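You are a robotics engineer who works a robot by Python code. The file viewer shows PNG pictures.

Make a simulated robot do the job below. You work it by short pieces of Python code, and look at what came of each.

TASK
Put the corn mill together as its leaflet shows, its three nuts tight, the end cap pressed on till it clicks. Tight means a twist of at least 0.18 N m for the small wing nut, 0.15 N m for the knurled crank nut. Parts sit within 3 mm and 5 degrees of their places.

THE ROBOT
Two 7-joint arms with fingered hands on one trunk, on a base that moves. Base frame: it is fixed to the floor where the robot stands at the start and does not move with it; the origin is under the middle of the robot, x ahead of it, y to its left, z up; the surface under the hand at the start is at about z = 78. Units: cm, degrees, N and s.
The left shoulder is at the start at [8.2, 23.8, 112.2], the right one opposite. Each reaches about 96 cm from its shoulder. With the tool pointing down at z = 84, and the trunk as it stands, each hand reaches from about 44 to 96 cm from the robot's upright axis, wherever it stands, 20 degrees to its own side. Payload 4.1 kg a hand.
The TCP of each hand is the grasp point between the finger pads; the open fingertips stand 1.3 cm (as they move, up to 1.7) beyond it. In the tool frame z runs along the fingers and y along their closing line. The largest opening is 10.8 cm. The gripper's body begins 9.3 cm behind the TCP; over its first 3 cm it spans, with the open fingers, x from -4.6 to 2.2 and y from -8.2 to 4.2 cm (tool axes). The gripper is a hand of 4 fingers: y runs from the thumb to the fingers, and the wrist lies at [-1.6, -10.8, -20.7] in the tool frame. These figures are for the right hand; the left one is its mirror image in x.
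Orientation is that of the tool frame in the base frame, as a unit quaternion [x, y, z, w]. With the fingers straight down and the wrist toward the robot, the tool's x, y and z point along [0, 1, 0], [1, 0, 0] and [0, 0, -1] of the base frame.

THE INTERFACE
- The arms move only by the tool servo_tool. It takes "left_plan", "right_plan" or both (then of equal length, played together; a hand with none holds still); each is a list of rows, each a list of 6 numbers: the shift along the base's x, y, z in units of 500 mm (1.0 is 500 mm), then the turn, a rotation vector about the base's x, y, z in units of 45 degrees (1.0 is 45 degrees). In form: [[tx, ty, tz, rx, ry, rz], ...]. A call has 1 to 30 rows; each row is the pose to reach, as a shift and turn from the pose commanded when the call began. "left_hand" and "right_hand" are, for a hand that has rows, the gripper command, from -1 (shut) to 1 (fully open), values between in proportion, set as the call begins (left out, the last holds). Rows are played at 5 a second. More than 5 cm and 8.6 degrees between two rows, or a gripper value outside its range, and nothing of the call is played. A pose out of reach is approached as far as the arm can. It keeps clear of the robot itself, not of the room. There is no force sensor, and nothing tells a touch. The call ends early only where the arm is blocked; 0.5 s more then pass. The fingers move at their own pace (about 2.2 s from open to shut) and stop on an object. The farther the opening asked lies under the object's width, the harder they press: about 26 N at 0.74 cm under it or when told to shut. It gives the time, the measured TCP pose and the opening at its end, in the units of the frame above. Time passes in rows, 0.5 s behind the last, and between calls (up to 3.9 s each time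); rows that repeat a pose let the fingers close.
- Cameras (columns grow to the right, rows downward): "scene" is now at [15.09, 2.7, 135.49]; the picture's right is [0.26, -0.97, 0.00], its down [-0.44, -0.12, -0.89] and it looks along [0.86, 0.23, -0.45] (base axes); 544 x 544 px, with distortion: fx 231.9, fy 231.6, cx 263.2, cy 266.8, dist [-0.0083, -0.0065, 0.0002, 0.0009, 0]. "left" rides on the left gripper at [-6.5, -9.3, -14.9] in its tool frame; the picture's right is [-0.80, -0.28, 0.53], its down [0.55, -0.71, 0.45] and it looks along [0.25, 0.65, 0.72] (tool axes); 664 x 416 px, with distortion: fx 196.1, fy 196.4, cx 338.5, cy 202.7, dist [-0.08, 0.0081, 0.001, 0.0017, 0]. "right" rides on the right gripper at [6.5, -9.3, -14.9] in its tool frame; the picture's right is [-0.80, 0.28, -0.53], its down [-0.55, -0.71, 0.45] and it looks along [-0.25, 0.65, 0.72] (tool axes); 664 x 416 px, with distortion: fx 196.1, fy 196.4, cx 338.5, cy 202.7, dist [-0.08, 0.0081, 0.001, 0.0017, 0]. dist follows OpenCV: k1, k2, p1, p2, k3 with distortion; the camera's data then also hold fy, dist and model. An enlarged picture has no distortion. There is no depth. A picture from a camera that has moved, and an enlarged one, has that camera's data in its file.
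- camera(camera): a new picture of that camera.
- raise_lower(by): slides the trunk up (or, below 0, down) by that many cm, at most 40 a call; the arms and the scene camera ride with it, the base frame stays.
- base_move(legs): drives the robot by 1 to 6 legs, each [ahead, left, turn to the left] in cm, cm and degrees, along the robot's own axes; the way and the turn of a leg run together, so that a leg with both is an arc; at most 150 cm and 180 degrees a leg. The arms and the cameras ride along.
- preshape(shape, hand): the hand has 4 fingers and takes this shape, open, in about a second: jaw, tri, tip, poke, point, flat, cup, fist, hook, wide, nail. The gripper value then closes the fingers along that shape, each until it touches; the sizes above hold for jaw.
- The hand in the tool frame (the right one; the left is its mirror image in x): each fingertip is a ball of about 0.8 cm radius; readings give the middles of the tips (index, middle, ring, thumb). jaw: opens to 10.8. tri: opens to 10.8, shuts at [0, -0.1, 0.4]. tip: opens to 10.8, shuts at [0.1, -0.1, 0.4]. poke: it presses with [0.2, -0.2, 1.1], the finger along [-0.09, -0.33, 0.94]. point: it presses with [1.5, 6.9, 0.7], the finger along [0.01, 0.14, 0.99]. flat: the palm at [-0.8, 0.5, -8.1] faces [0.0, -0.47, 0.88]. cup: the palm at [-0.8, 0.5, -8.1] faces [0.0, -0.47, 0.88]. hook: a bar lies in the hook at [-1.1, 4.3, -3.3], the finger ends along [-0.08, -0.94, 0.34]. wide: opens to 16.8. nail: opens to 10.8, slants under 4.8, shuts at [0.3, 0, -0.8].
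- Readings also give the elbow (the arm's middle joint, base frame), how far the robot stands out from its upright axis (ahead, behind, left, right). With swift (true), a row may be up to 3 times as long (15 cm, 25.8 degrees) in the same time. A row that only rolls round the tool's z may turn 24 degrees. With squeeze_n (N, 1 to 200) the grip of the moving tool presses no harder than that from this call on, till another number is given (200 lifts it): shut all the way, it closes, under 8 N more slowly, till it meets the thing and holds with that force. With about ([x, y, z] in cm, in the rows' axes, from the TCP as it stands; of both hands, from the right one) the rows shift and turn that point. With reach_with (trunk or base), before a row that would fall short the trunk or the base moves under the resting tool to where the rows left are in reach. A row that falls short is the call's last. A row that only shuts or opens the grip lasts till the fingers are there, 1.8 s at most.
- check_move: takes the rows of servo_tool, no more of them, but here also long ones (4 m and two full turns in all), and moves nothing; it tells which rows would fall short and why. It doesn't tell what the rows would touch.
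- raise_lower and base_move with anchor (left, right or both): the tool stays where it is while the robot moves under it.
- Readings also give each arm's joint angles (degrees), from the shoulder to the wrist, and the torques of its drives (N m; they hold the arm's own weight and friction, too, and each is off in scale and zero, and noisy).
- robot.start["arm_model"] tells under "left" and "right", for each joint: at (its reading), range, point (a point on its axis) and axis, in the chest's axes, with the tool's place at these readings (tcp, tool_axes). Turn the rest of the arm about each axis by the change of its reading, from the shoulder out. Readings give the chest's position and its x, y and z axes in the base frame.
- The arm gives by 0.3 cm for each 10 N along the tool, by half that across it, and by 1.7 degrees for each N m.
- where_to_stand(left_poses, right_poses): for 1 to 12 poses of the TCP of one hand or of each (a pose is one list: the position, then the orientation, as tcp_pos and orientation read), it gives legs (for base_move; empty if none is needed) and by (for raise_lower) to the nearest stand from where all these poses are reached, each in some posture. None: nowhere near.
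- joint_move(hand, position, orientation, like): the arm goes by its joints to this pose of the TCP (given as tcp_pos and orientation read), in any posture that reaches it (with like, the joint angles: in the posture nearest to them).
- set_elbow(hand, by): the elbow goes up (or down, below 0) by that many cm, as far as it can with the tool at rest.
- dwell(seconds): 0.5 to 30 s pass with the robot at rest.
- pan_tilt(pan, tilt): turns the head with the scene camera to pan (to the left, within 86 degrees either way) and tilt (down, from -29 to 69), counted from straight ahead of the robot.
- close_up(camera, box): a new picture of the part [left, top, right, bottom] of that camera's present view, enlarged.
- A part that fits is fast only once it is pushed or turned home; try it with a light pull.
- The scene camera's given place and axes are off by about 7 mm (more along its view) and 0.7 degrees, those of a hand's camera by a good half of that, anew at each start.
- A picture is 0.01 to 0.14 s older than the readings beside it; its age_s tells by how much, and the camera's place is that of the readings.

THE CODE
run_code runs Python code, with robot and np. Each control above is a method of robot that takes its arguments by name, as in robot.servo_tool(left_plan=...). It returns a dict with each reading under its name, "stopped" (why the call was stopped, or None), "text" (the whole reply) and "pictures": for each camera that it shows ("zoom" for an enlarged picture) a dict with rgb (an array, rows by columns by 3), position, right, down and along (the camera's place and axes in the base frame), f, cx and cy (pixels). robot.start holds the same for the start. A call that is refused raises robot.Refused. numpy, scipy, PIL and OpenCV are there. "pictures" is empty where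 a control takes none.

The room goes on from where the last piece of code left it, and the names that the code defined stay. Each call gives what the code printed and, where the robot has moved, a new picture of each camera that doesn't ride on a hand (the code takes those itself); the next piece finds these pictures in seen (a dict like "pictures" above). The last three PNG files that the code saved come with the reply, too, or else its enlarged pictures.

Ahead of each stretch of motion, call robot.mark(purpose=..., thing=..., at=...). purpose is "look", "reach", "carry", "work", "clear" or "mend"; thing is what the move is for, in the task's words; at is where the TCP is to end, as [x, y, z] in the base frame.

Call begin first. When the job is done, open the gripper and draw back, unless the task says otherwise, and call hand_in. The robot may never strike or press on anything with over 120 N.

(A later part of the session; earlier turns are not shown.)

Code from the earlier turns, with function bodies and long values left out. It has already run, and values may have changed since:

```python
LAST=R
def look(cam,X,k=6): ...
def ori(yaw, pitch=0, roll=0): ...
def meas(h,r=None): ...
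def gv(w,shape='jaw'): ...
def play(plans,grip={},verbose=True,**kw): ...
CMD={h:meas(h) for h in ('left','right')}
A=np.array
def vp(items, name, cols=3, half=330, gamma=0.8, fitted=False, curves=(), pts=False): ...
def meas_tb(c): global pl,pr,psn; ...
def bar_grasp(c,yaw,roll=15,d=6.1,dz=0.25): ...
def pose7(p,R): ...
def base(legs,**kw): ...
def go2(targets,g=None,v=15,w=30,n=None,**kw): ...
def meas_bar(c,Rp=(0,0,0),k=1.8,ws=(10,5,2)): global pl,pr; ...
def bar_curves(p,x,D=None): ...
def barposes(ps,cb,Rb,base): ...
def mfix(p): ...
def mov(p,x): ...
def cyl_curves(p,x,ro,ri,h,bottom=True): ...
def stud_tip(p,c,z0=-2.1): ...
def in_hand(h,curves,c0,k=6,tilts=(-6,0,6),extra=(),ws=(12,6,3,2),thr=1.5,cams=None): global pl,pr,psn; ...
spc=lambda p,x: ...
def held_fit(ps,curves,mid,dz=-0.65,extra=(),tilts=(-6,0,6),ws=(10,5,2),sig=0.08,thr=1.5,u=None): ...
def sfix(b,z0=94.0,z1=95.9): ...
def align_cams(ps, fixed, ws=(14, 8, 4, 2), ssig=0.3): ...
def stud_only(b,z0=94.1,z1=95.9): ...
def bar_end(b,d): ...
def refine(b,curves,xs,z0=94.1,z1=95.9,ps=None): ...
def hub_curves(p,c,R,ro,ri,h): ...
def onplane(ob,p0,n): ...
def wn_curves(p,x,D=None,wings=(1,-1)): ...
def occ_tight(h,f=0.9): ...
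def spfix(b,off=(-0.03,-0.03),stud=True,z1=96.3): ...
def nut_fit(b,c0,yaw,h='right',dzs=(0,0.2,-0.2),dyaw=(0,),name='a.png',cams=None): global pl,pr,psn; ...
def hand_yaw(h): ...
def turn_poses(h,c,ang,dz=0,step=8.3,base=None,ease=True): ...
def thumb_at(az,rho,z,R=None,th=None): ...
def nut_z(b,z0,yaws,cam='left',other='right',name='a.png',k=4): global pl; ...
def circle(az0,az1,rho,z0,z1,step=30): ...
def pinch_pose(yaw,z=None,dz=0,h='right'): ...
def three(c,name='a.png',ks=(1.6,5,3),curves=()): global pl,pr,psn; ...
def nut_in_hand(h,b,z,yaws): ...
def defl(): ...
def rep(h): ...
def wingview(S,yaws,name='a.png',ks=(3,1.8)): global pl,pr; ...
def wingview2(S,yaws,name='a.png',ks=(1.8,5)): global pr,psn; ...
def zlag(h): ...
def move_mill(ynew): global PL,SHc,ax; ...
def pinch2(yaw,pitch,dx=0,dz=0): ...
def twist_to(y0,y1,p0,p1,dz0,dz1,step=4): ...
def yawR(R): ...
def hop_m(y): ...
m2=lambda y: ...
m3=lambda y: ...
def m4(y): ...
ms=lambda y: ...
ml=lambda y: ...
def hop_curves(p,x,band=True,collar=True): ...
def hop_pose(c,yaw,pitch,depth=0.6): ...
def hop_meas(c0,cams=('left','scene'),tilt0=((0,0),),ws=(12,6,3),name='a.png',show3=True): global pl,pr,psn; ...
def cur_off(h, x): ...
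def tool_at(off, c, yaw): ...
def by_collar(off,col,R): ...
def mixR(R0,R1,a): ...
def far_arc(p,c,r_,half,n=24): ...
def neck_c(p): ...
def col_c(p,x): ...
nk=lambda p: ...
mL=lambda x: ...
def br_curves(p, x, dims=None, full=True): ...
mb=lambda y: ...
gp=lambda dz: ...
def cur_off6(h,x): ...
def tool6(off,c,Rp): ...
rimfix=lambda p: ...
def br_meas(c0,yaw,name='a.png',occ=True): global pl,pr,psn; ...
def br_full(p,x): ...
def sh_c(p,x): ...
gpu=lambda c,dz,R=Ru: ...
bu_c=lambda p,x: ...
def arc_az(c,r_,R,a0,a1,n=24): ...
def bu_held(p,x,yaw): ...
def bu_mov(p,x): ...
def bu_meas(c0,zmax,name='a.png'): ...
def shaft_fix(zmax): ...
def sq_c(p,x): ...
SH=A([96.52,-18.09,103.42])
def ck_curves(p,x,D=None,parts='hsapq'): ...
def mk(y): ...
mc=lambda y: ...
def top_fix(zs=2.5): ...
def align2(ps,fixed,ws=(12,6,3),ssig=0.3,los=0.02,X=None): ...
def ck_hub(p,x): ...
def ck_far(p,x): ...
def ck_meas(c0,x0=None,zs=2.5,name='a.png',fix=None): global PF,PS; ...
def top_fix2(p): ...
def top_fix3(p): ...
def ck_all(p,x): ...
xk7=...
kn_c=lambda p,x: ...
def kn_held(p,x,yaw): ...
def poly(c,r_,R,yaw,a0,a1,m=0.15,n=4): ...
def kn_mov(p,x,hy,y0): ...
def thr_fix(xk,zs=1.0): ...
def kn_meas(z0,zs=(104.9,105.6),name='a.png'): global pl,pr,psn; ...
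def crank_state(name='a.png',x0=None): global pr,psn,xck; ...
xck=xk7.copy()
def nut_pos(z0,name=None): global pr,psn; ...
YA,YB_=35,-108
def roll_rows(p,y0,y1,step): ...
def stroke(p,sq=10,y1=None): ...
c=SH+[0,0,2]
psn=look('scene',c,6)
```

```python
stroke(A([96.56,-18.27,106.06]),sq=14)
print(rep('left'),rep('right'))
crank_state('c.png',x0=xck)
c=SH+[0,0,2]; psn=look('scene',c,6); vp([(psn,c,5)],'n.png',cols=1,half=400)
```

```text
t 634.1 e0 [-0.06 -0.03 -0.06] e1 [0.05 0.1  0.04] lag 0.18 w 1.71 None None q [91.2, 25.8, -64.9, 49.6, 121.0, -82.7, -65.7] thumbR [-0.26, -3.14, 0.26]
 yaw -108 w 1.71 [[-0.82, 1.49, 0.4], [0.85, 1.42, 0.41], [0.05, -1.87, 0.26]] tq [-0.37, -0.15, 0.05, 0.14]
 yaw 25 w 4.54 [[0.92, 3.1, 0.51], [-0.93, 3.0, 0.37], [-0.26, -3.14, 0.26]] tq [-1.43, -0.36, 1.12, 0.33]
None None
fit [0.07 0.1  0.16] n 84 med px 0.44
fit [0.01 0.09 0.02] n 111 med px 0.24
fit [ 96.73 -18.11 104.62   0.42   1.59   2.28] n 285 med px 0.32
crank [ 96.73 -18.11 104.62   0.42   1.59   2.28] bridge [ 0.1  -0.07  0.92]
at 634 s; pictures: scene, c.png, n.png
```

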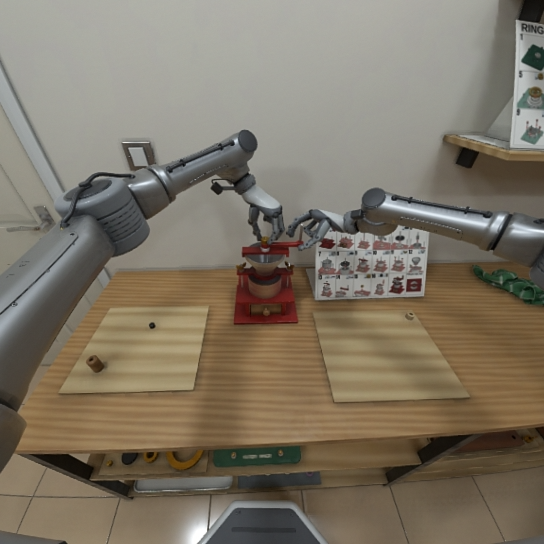

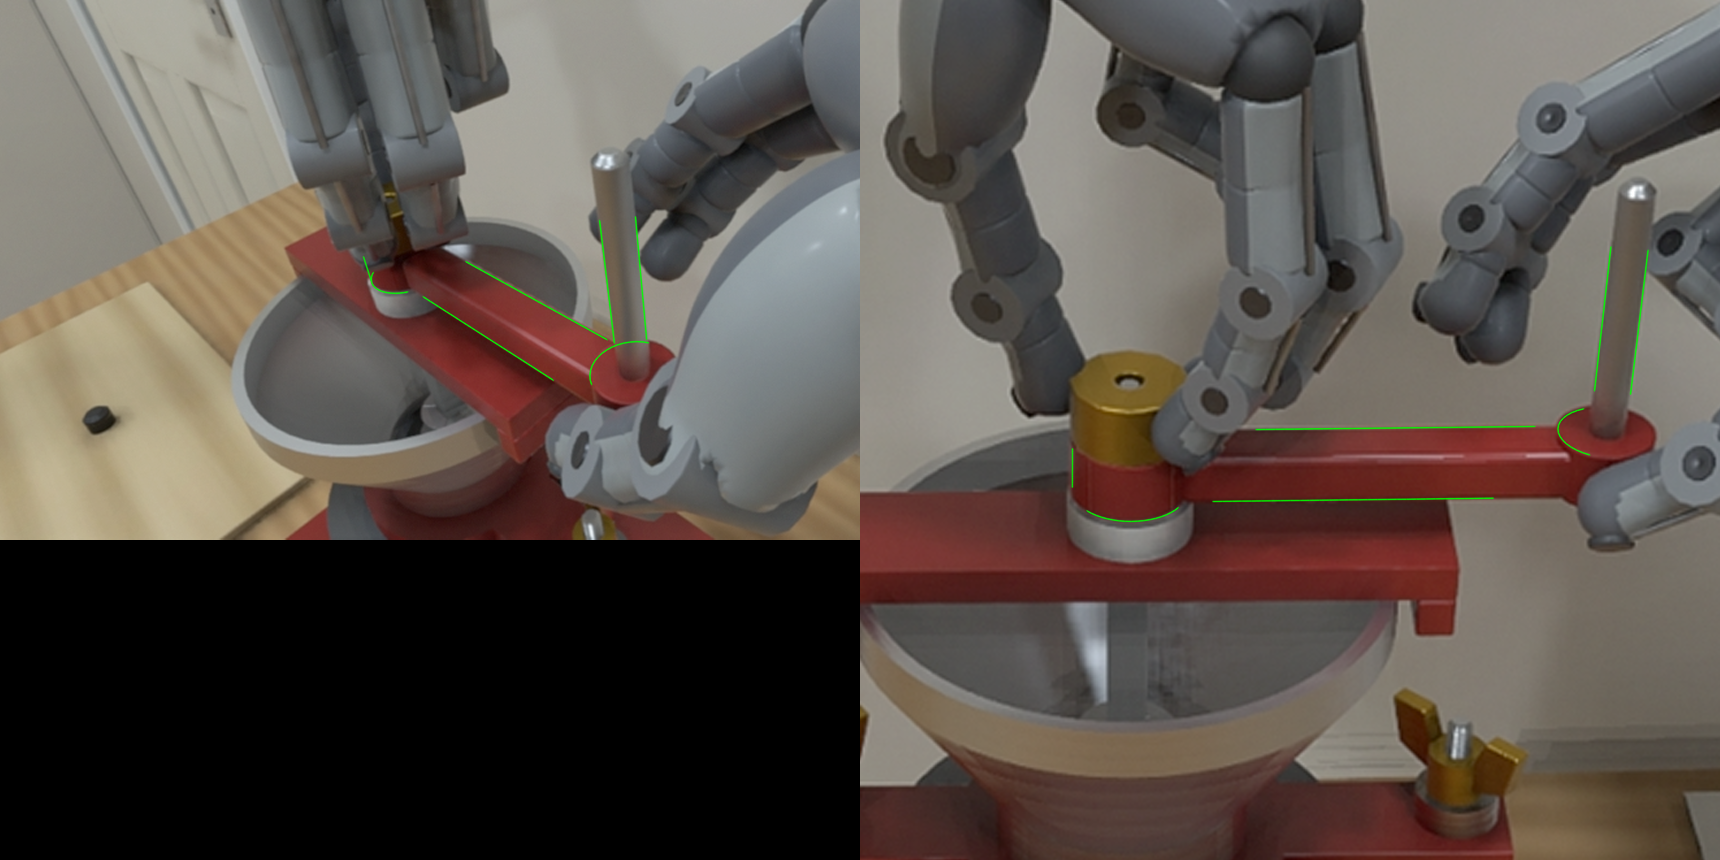

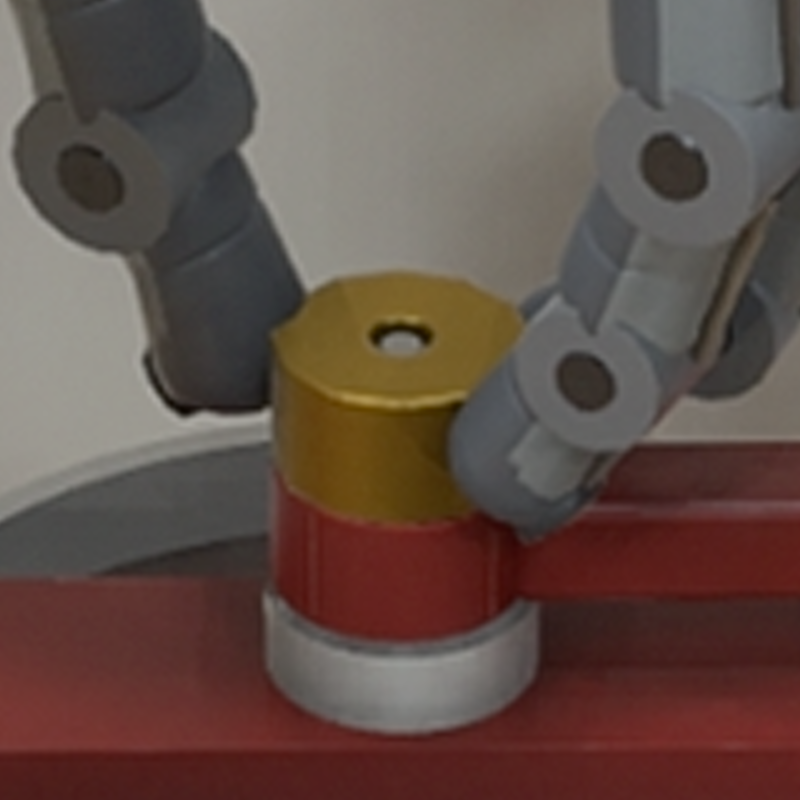

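```python
p=A([96.57,-18.24,106.04])
y0=hand_yaw('left')
play({'left':[(p,ori(y0,0,0))]+roll_rows(p,y0,YA,20)},{'left':gv(3.8,'tri')},verbose=False)
print('lag open',zlag('left'),meas('left')[0]-p)
play({'left':[(p,ori(YA,0,0))]*3+roll_rows(p,YA,YA-50,10)},{'left':-1},verbose=False,squeeze_n=18)
print('lag',zlag('left'),meas('left')[0]-p,LAST['stopped']); rep('left'); rep('right'); print(meas('right')[0]-CMD['right'][0])
def nutshot():
    c=SH+[0,0,2.4]; p1=look('scene',c,6); p2=look('left',c,4); p3=look('right',c,6)
    return p1,p2,p3
NS=[nutshot()]
c=SH+[0,0,2.4]
vp([(NS[-1][0],c,5),(NS[-1][1],c,2.2)],'n.png',half=400)
crank_state('c.png',x0=xck)
```

```text
lag open -0.0643203698896722 [-0.14  0.09  0.05]
lag 0.047284333896801256 [ 0.07  0.04 -0.13] None
 yaw -15 w 1.55 [[-0.95, 1.59, 0.59], [1.12, 1.26, 0.34], [-0.04, -1.7, 0.31]] tq [-4.05, -1.28, 0.24, 0.11]
 yaw 25 w 4.54 [[0.92, 3.1, 0.51], [-0.93, 3.0, 0.37], [-0.26, -3.14, 0.26]] tq [-1.23, -0.45, 1.19, 0.47]
[-0.1  -0.09  0.18]
fit [0.08 0.09 0.16] n 79 med px 0.41
fit [0.02 0.09 0.03] n 111 med px 0.22
fit [ 96.8  -18.26 104.64   0.81   1.56   2.1 ] n 286 med px 0.30
crank [ 96.8  -18.26 104.64   0.81   1.56   2.1 ] bridge [ 0.11 -0.07  0.9 ]
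at 641 s; pictures: scene, n.png, c.png
```

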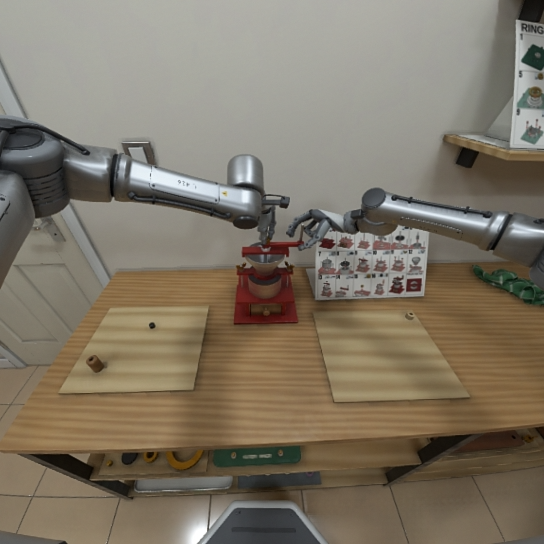

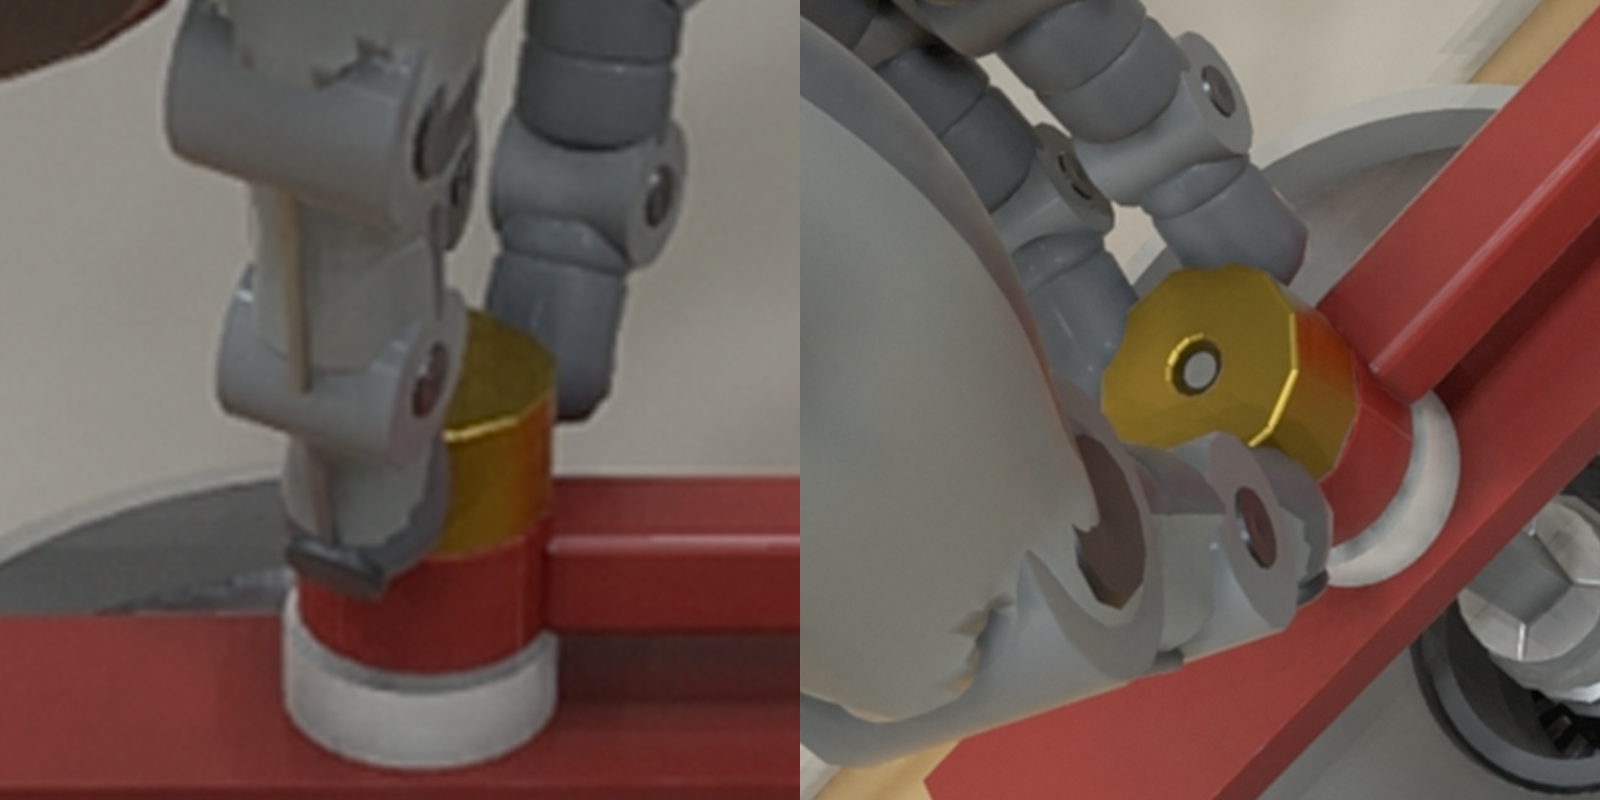

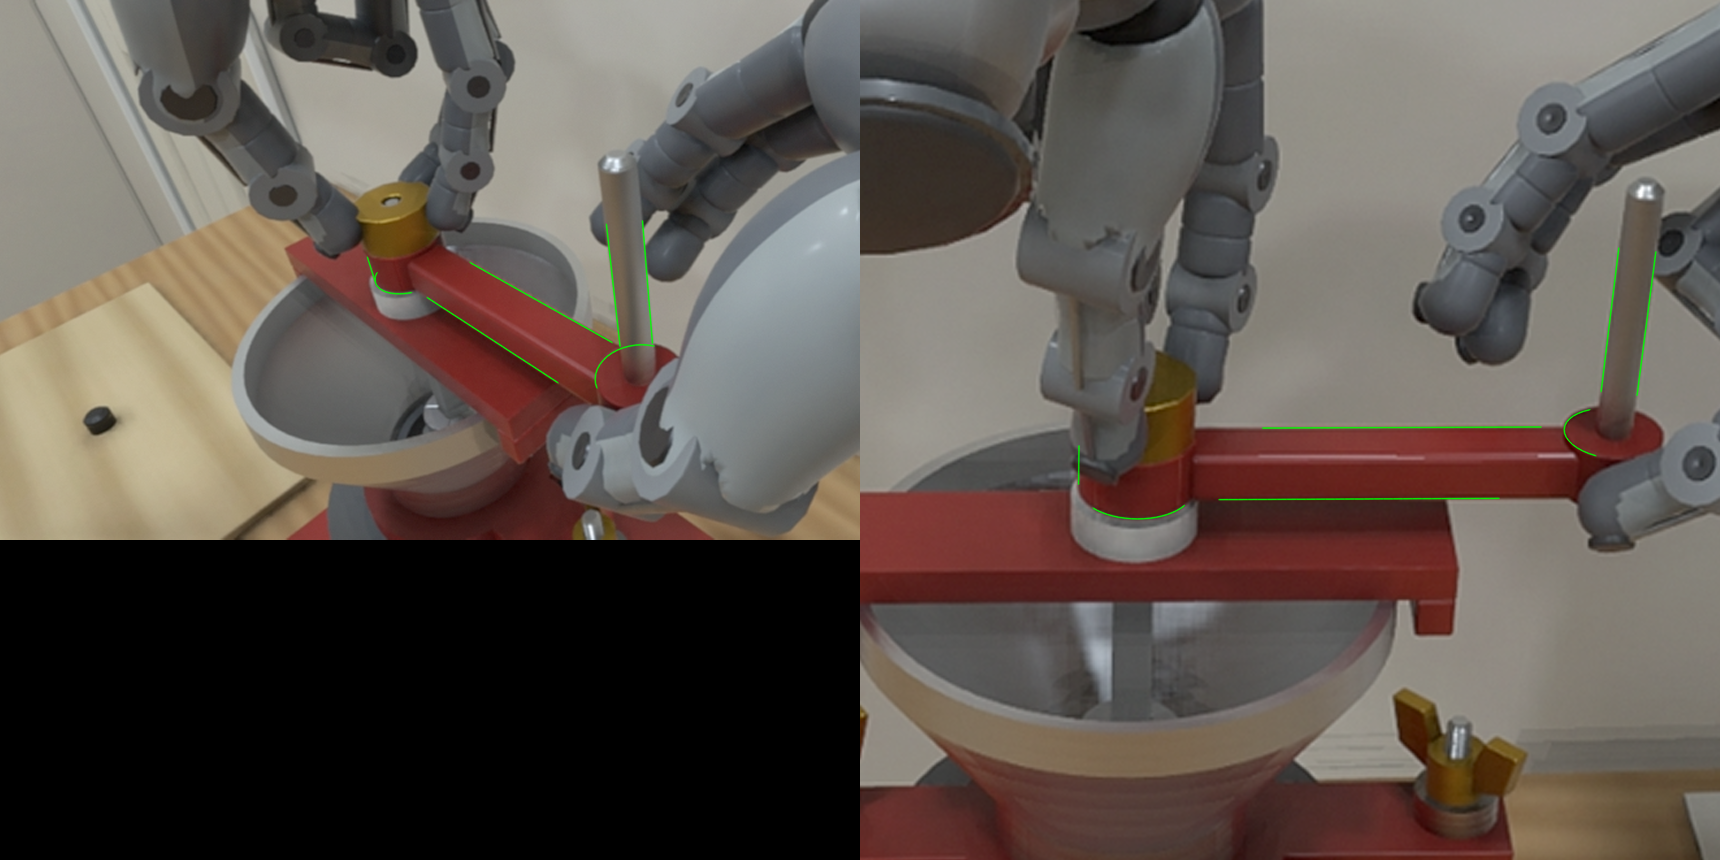

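```python
def twist(y1,step=8,p=None,**kw):
    p=CMD['left'][0].copy() if p is None else p
    y0=hand_yaw('left')
    play({'left':roll_rows(p,y0,y1,step)},{},verbose=False,**kw)
    print('yaw',y1,'lag %.2f'%zlag('left'),meas('left')[0]-p,LAST['stopped']); rep('left'); print('right',meas('right')[0]-CMD['right'][0],LAST['right_fingertips'][3])
    NS.append(nutshot())
    c=SH+[0,0,2.7]
    vp([(NS[-2][1],c,3),(NS[-1][1],c,3)],'n.png',half=400)
twist(-55,p=A([96.55,-18.2,106.04]))
crank_state('c.png',x0=xck)
```

```text
yaw -55 lag 0.02 [ 0.05  0.01 -0.12] None
 yaw -55 w 1.61 [[-0.92, 1.59, 0.54], [1.01, 1.36, 0.48], [-0.04, -1.7, 0.31]] tq [-2.62, -0.81, 0.59, 0.11]
right [-0.1  -0.1   0.18] [-0.35, -3.2, 0.36]
fit [0.07 0.1  0.15] n 82 med px 0.38
fit [0.02 0.08 0.03] n 112 med px 0.24
fit [ 96.61 -18.27 104.58   0.15   0.65   2.14] n 290 med px 0.33
crank [ 96.62 -18.27 104.58   0.15   0.65   2.14] bridge [ 0.1  -0.07  0.89]
at 643 s; pictures: scene, n.png, c.png
```

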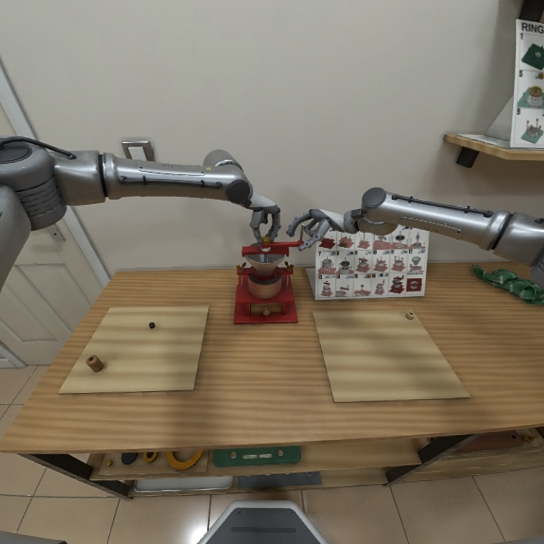

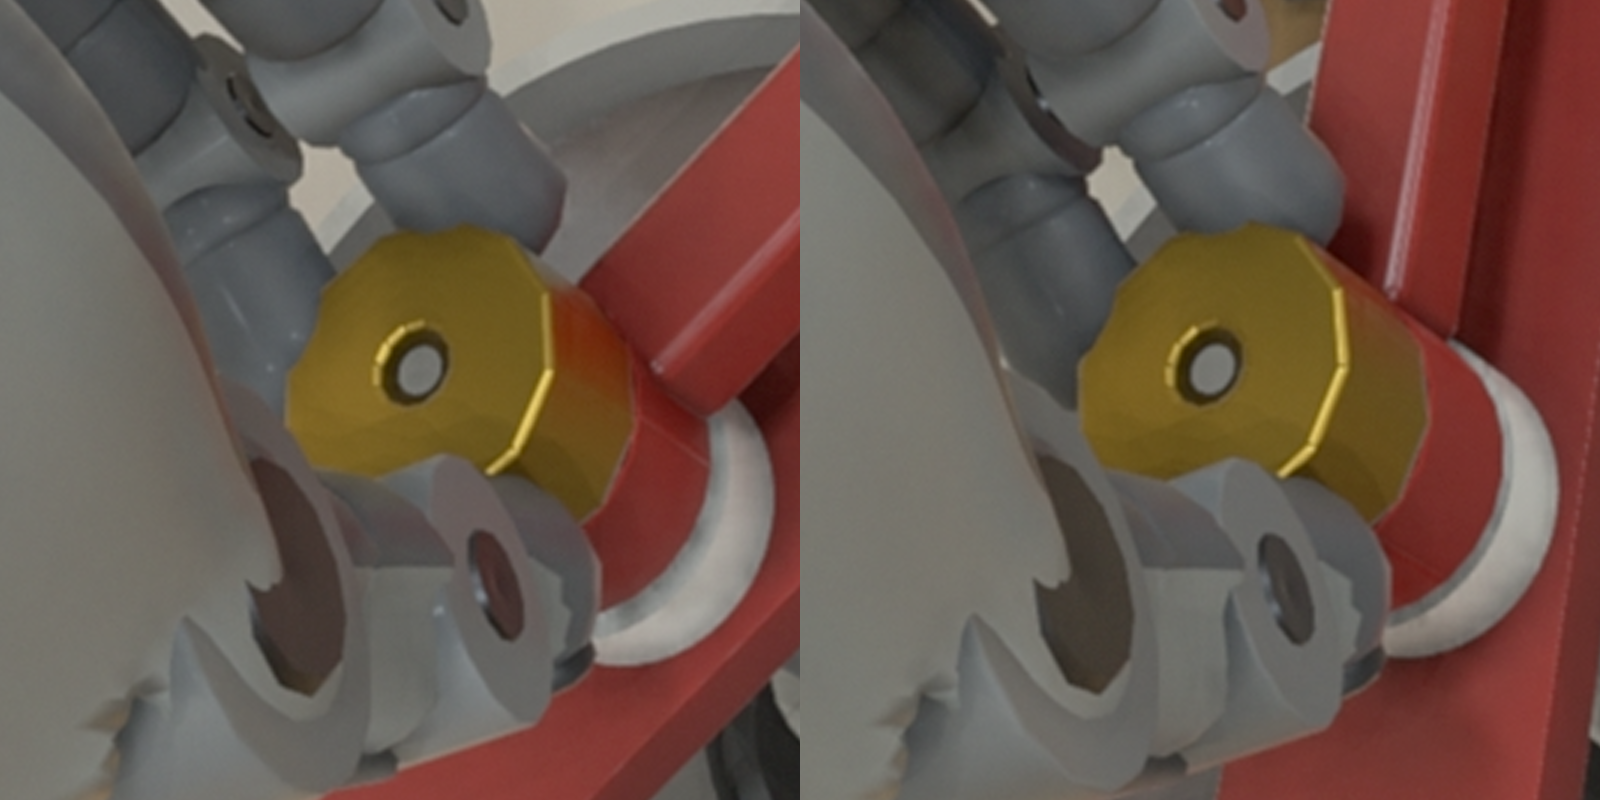

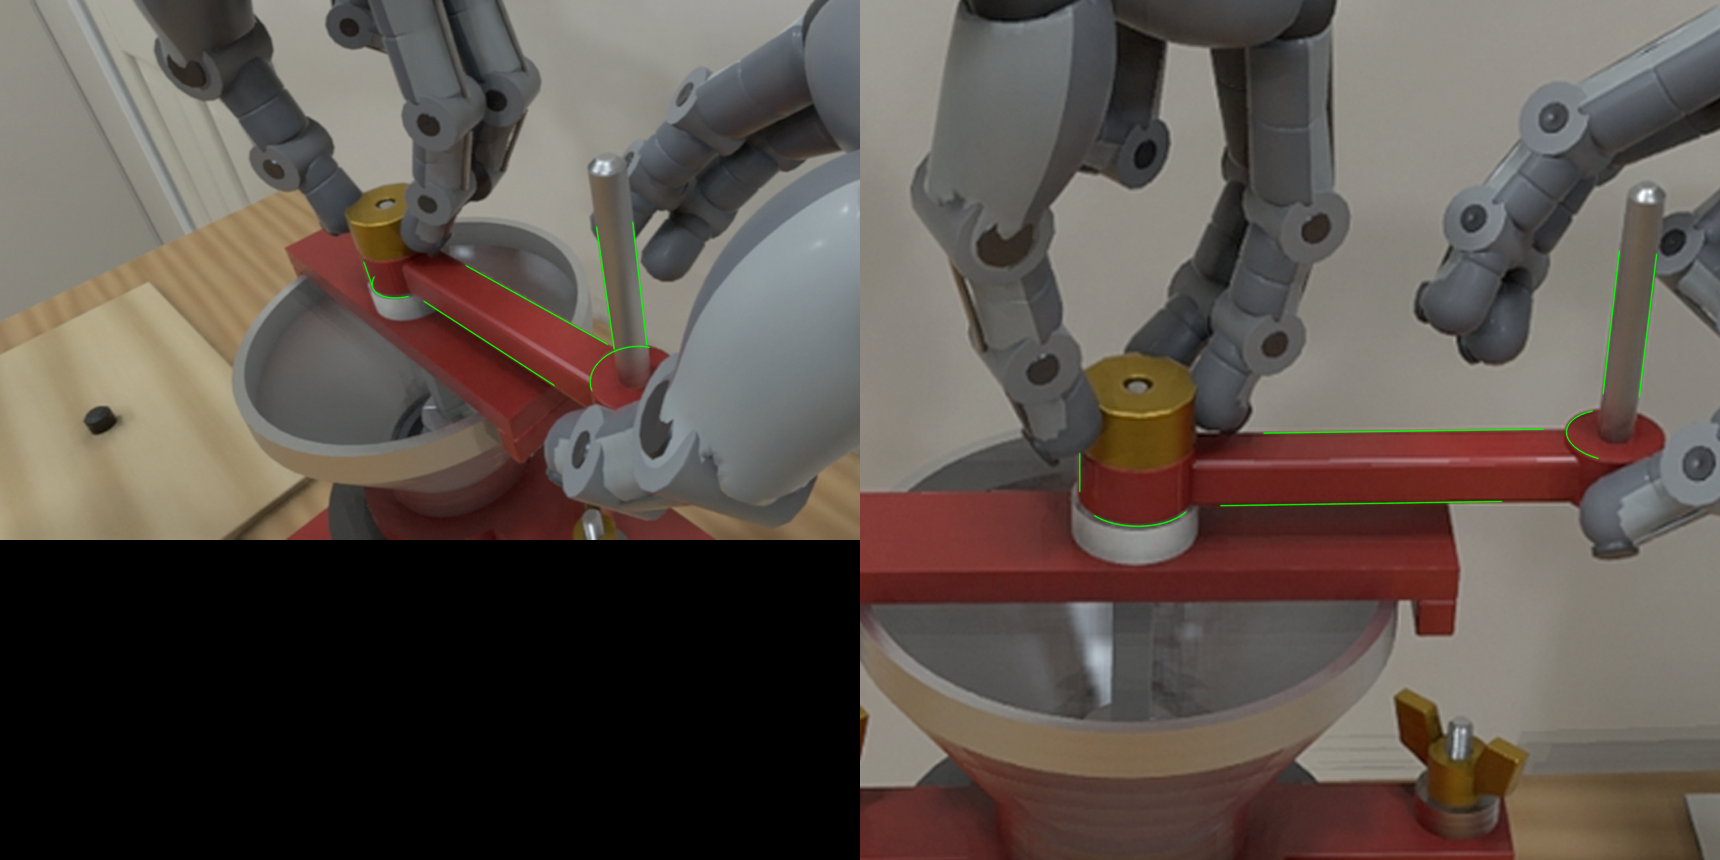

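```python
twist(-85,p=A([96.57,-18.18,106.04]))
crank_state('c.png',x0=xck)
```

```text
yaw -85 lag 0.36 [-0.01  0.09 -0.09] None
 yaw -85 w 1.55 [[-0.98, 1.73, 0.49], [0.89, 1.11, 0.31], [-0.03, -1.64, 0.34]] tq [-1.48, -0.21, 0.15, 0.14]
right [-0.11 -0.07  0.16] [-0.22, -2.99, 0.15]
fit [0.07 0.09 0.15] n 80 med px 0.37
fit [0.02 0.09 0.04] n 111 med px 0.23
fit [ 96.29 -18.16 104.58  -0.19  -0.35   4.61] n 299 med px 0.30
crank [ 96.29 -18.16 104.58  -0.19  -0.35   4.61] bridge [-0.05 -0.06  1.11]
at 645 s; pictures: scene, n.png, c.png
```

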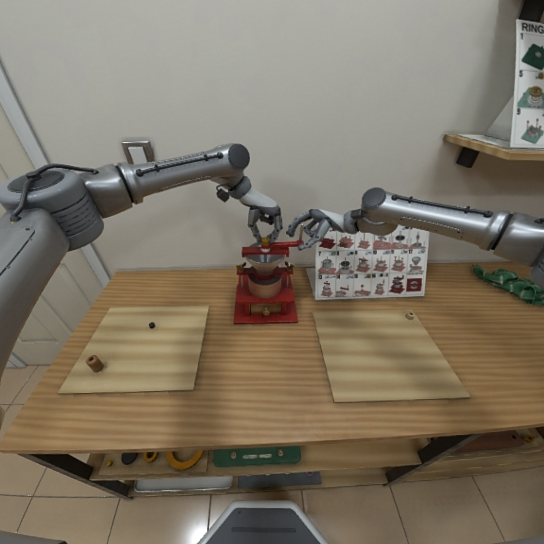

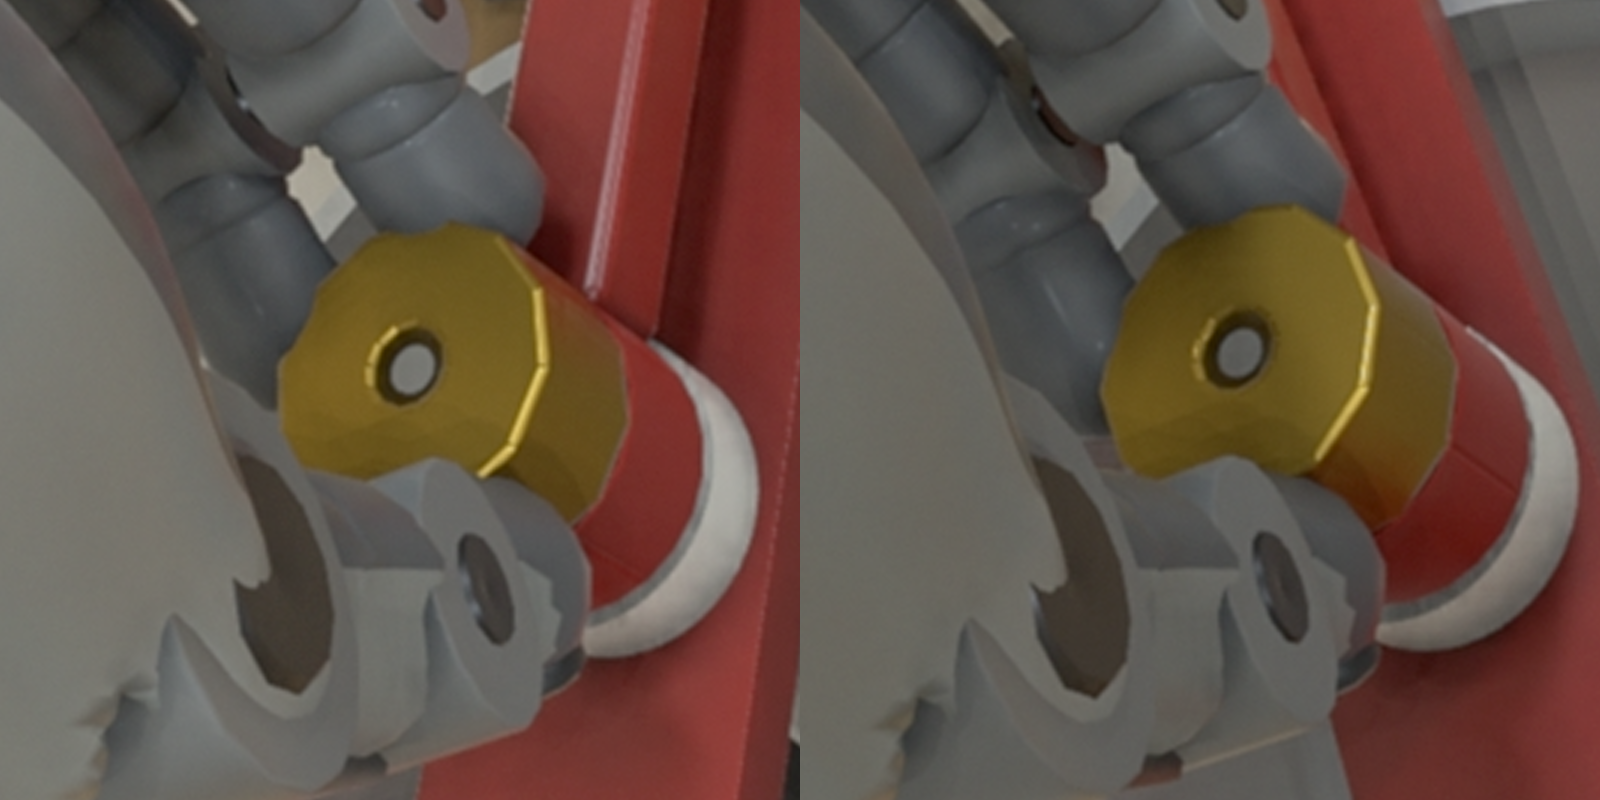

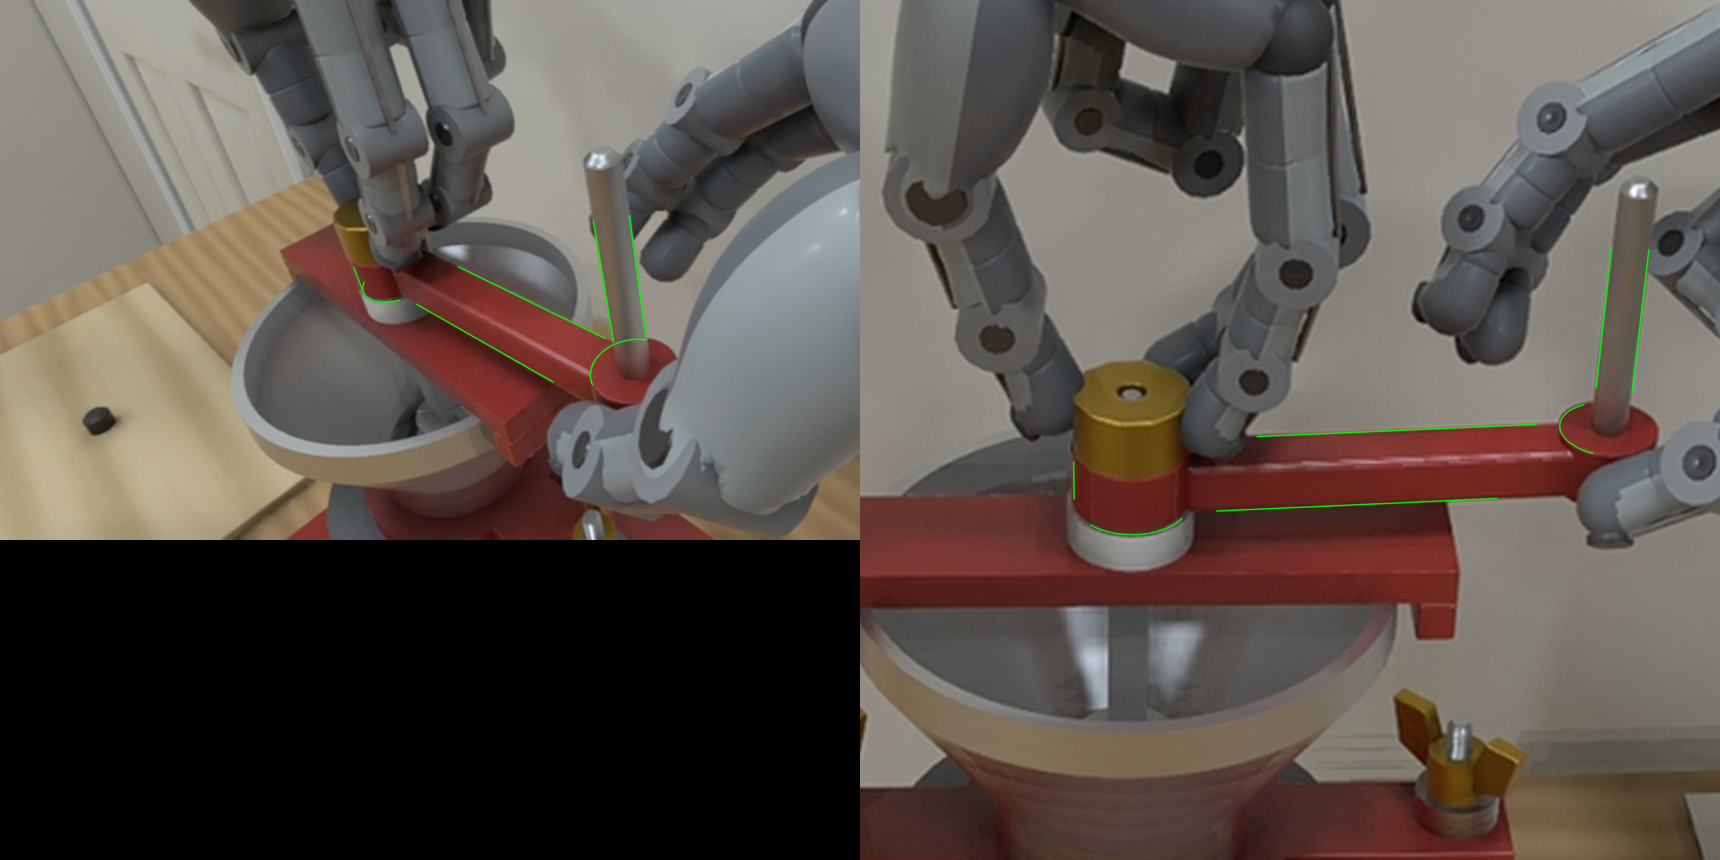

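```python
p=A([96.55,-18.22,106.02])
y0=hand_yaw('left')
play({'left':[(CMD['left'][0],ori(y0,0,0))]*2+roll_rows(p,y0,10,20)},{'left':gv(3.8,'tri')},verbose=False)
print('lag open %.2f'%zlag('left'),meas('left')[0]-p)
crank_state('c.png',x0=xck)
c=SH+[0,0,2.7]; NS.append(nutshot()); vp([(NS[-1][0],c,4),(NS[-1][1],c,2.2)],'n.png',half=400)
```

```text
lag open -0.01 [-0.01  0.11 -0.05]
fit [0.07 0.09 0.15] n 77 med px 0.44
fit [0.03 0.09 0.04] n 110 med px 0.22
fit [ 96.57 -18.11 104.64  -0.33  -1.34   4.11] n 285 med px 0.38
crank [ 96.57 -18.11 104.64  -0.33  -1.34   4.11] bridge [-0.15 -0.07  1.25]
at 648 s; pictures: scene, c.png, n.png
```

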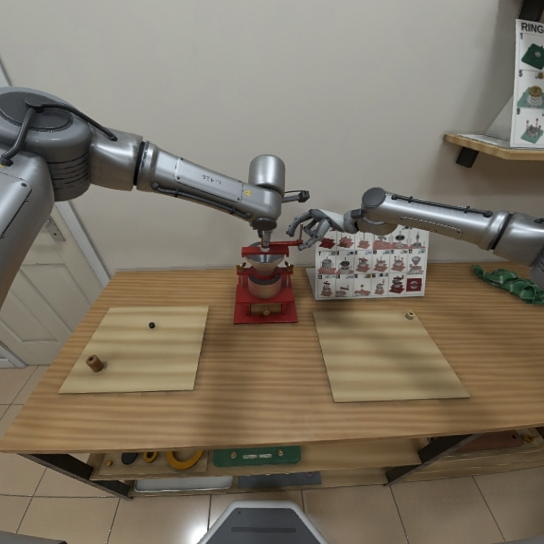

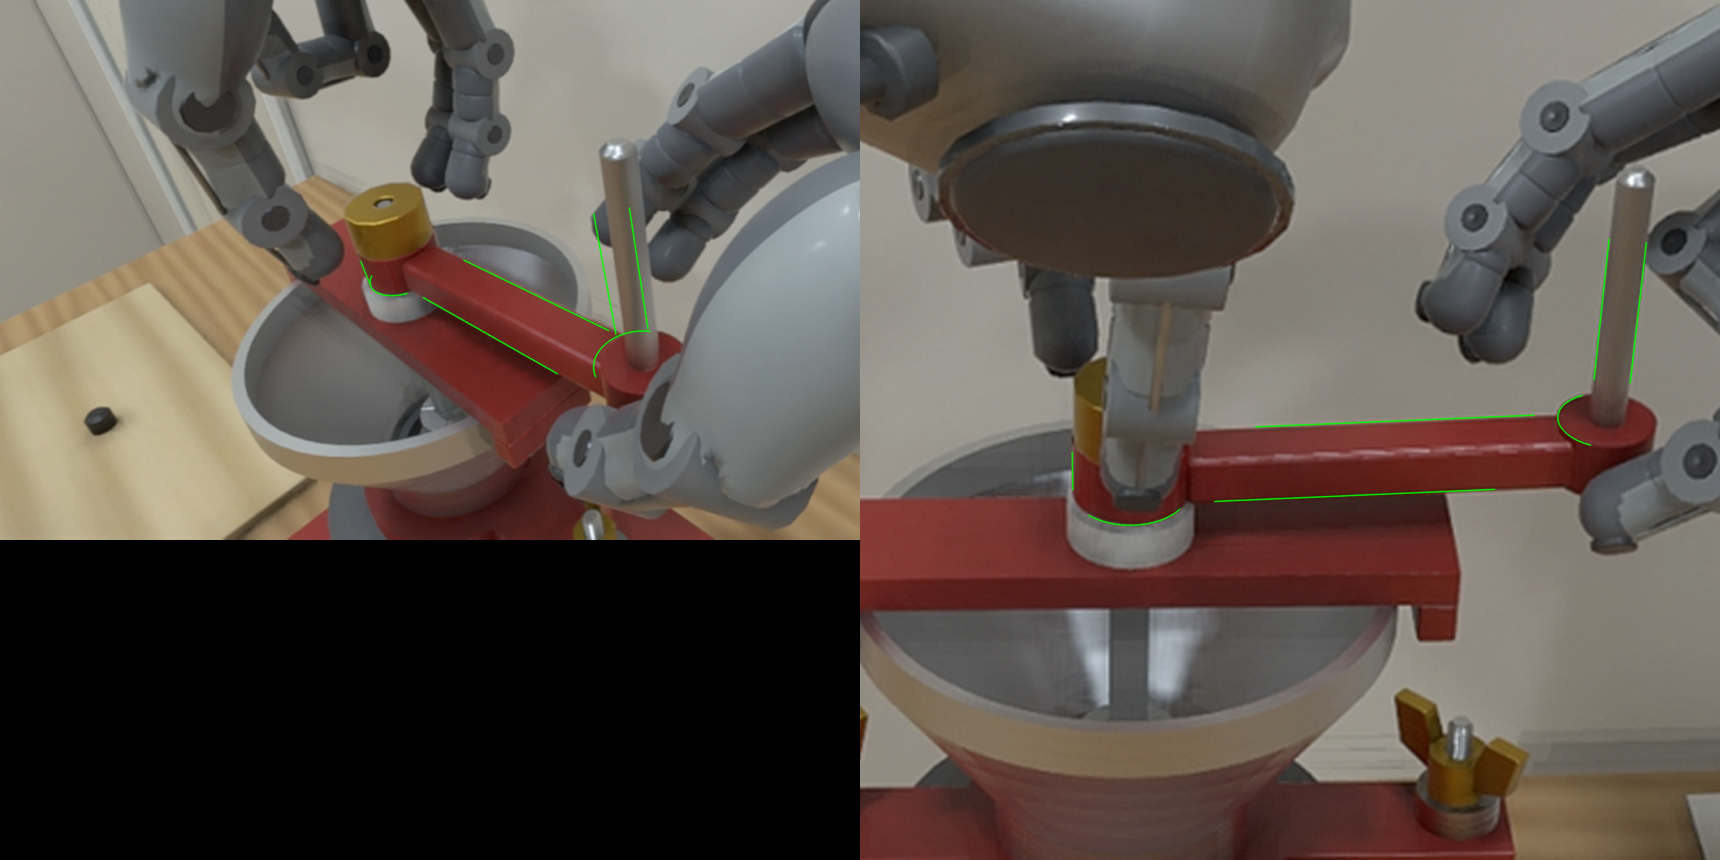

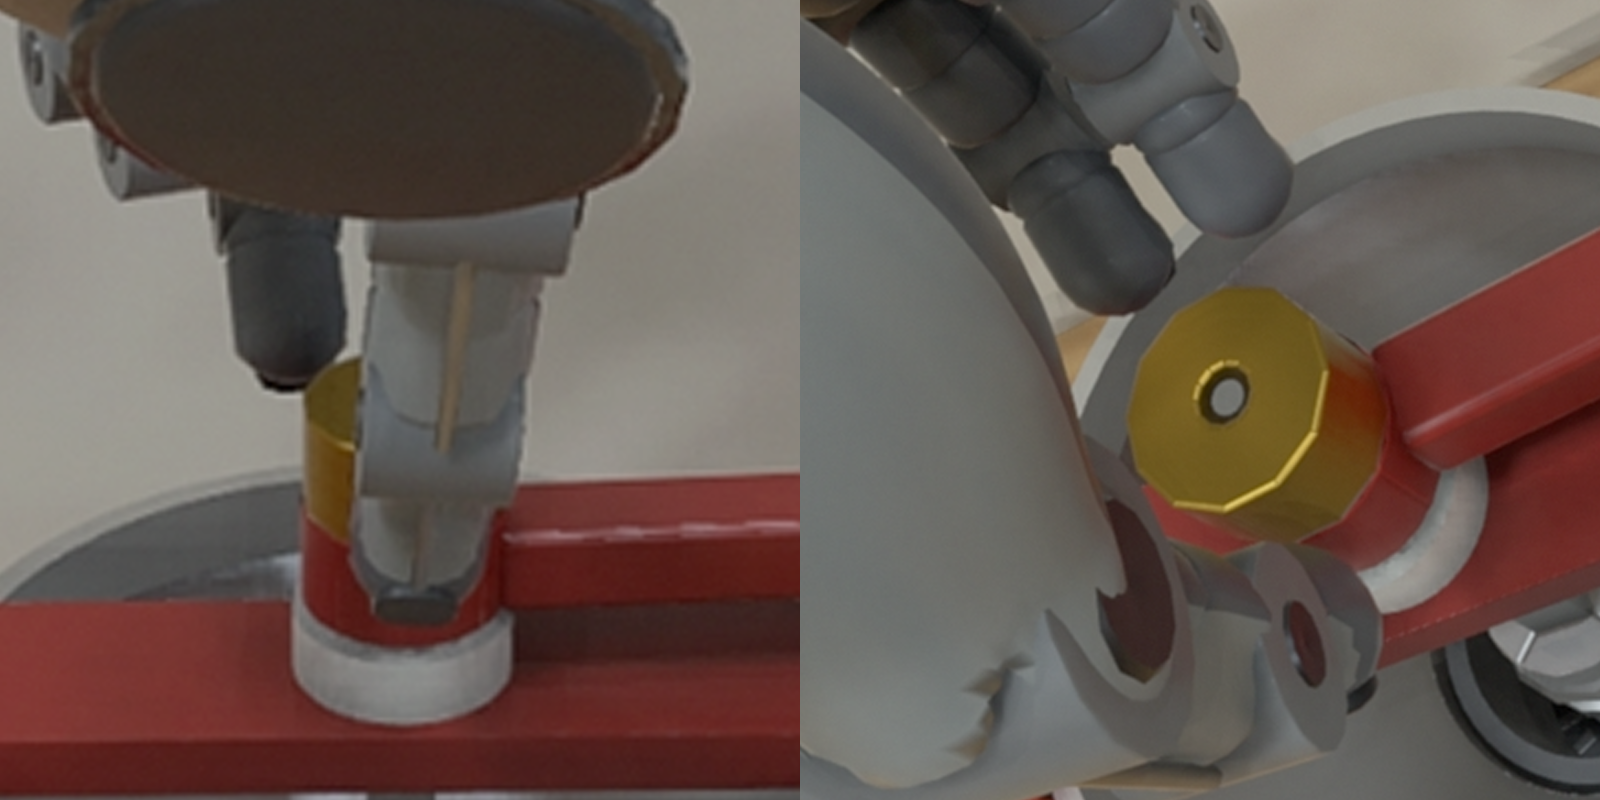

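```python
p=A([96.5,-18.22,106.02])
play({'left':[(p,ori(10,0,0))]*5},{'left':-1},verbose=False,squeeze_n=26)
print('lag closed %.2f'%zlag('left'),meas('left')[0]-p); rep('left')
NS.append(nutshot())
twist(-6,step=4)
crank_state('c.png',x0=A([96.7,-18.2,104.62,0,0.8,2.3]))
```

```text
lag closed -0.27 [-0.02  0.09 -0.01]
 yaw 10 w 1.62 [[-0.89, 1.27, 0.39], [0.94, 1.19, 0.42], [0.09, -2.02, 0.39]] tq [-4.68, -1.36, -0.13, 0.13]
yaw -6 lag 0.25 [-0.02  0.08 -0.05] None
 yaw -6 w 1.54 [[-0.71, 1.41, 0.47], [1.04, 1.17, 0.27], [0.12, -1.87, 0.23]] tq [-4.01, -1.26, 0.13, 0.08]
right [-0.11 -0.08  0.18] [-0.35, -3.11, 0.31]
fit [0.06 0.1  0.16] n 78 med px 0.37
fit [0.03 0.1  0.04] n 112 med px 0.23
fit [ 96.52 -18.25 104.63   0.54   0.42   3.19] n 290 med px 0.29
crank [ 96.51 -18.25 104.63   0.54   0.42   3.19] bridge [-0.02 -0.07  1.23]
at 652 s; pictures: scene, n.png, c.png
```

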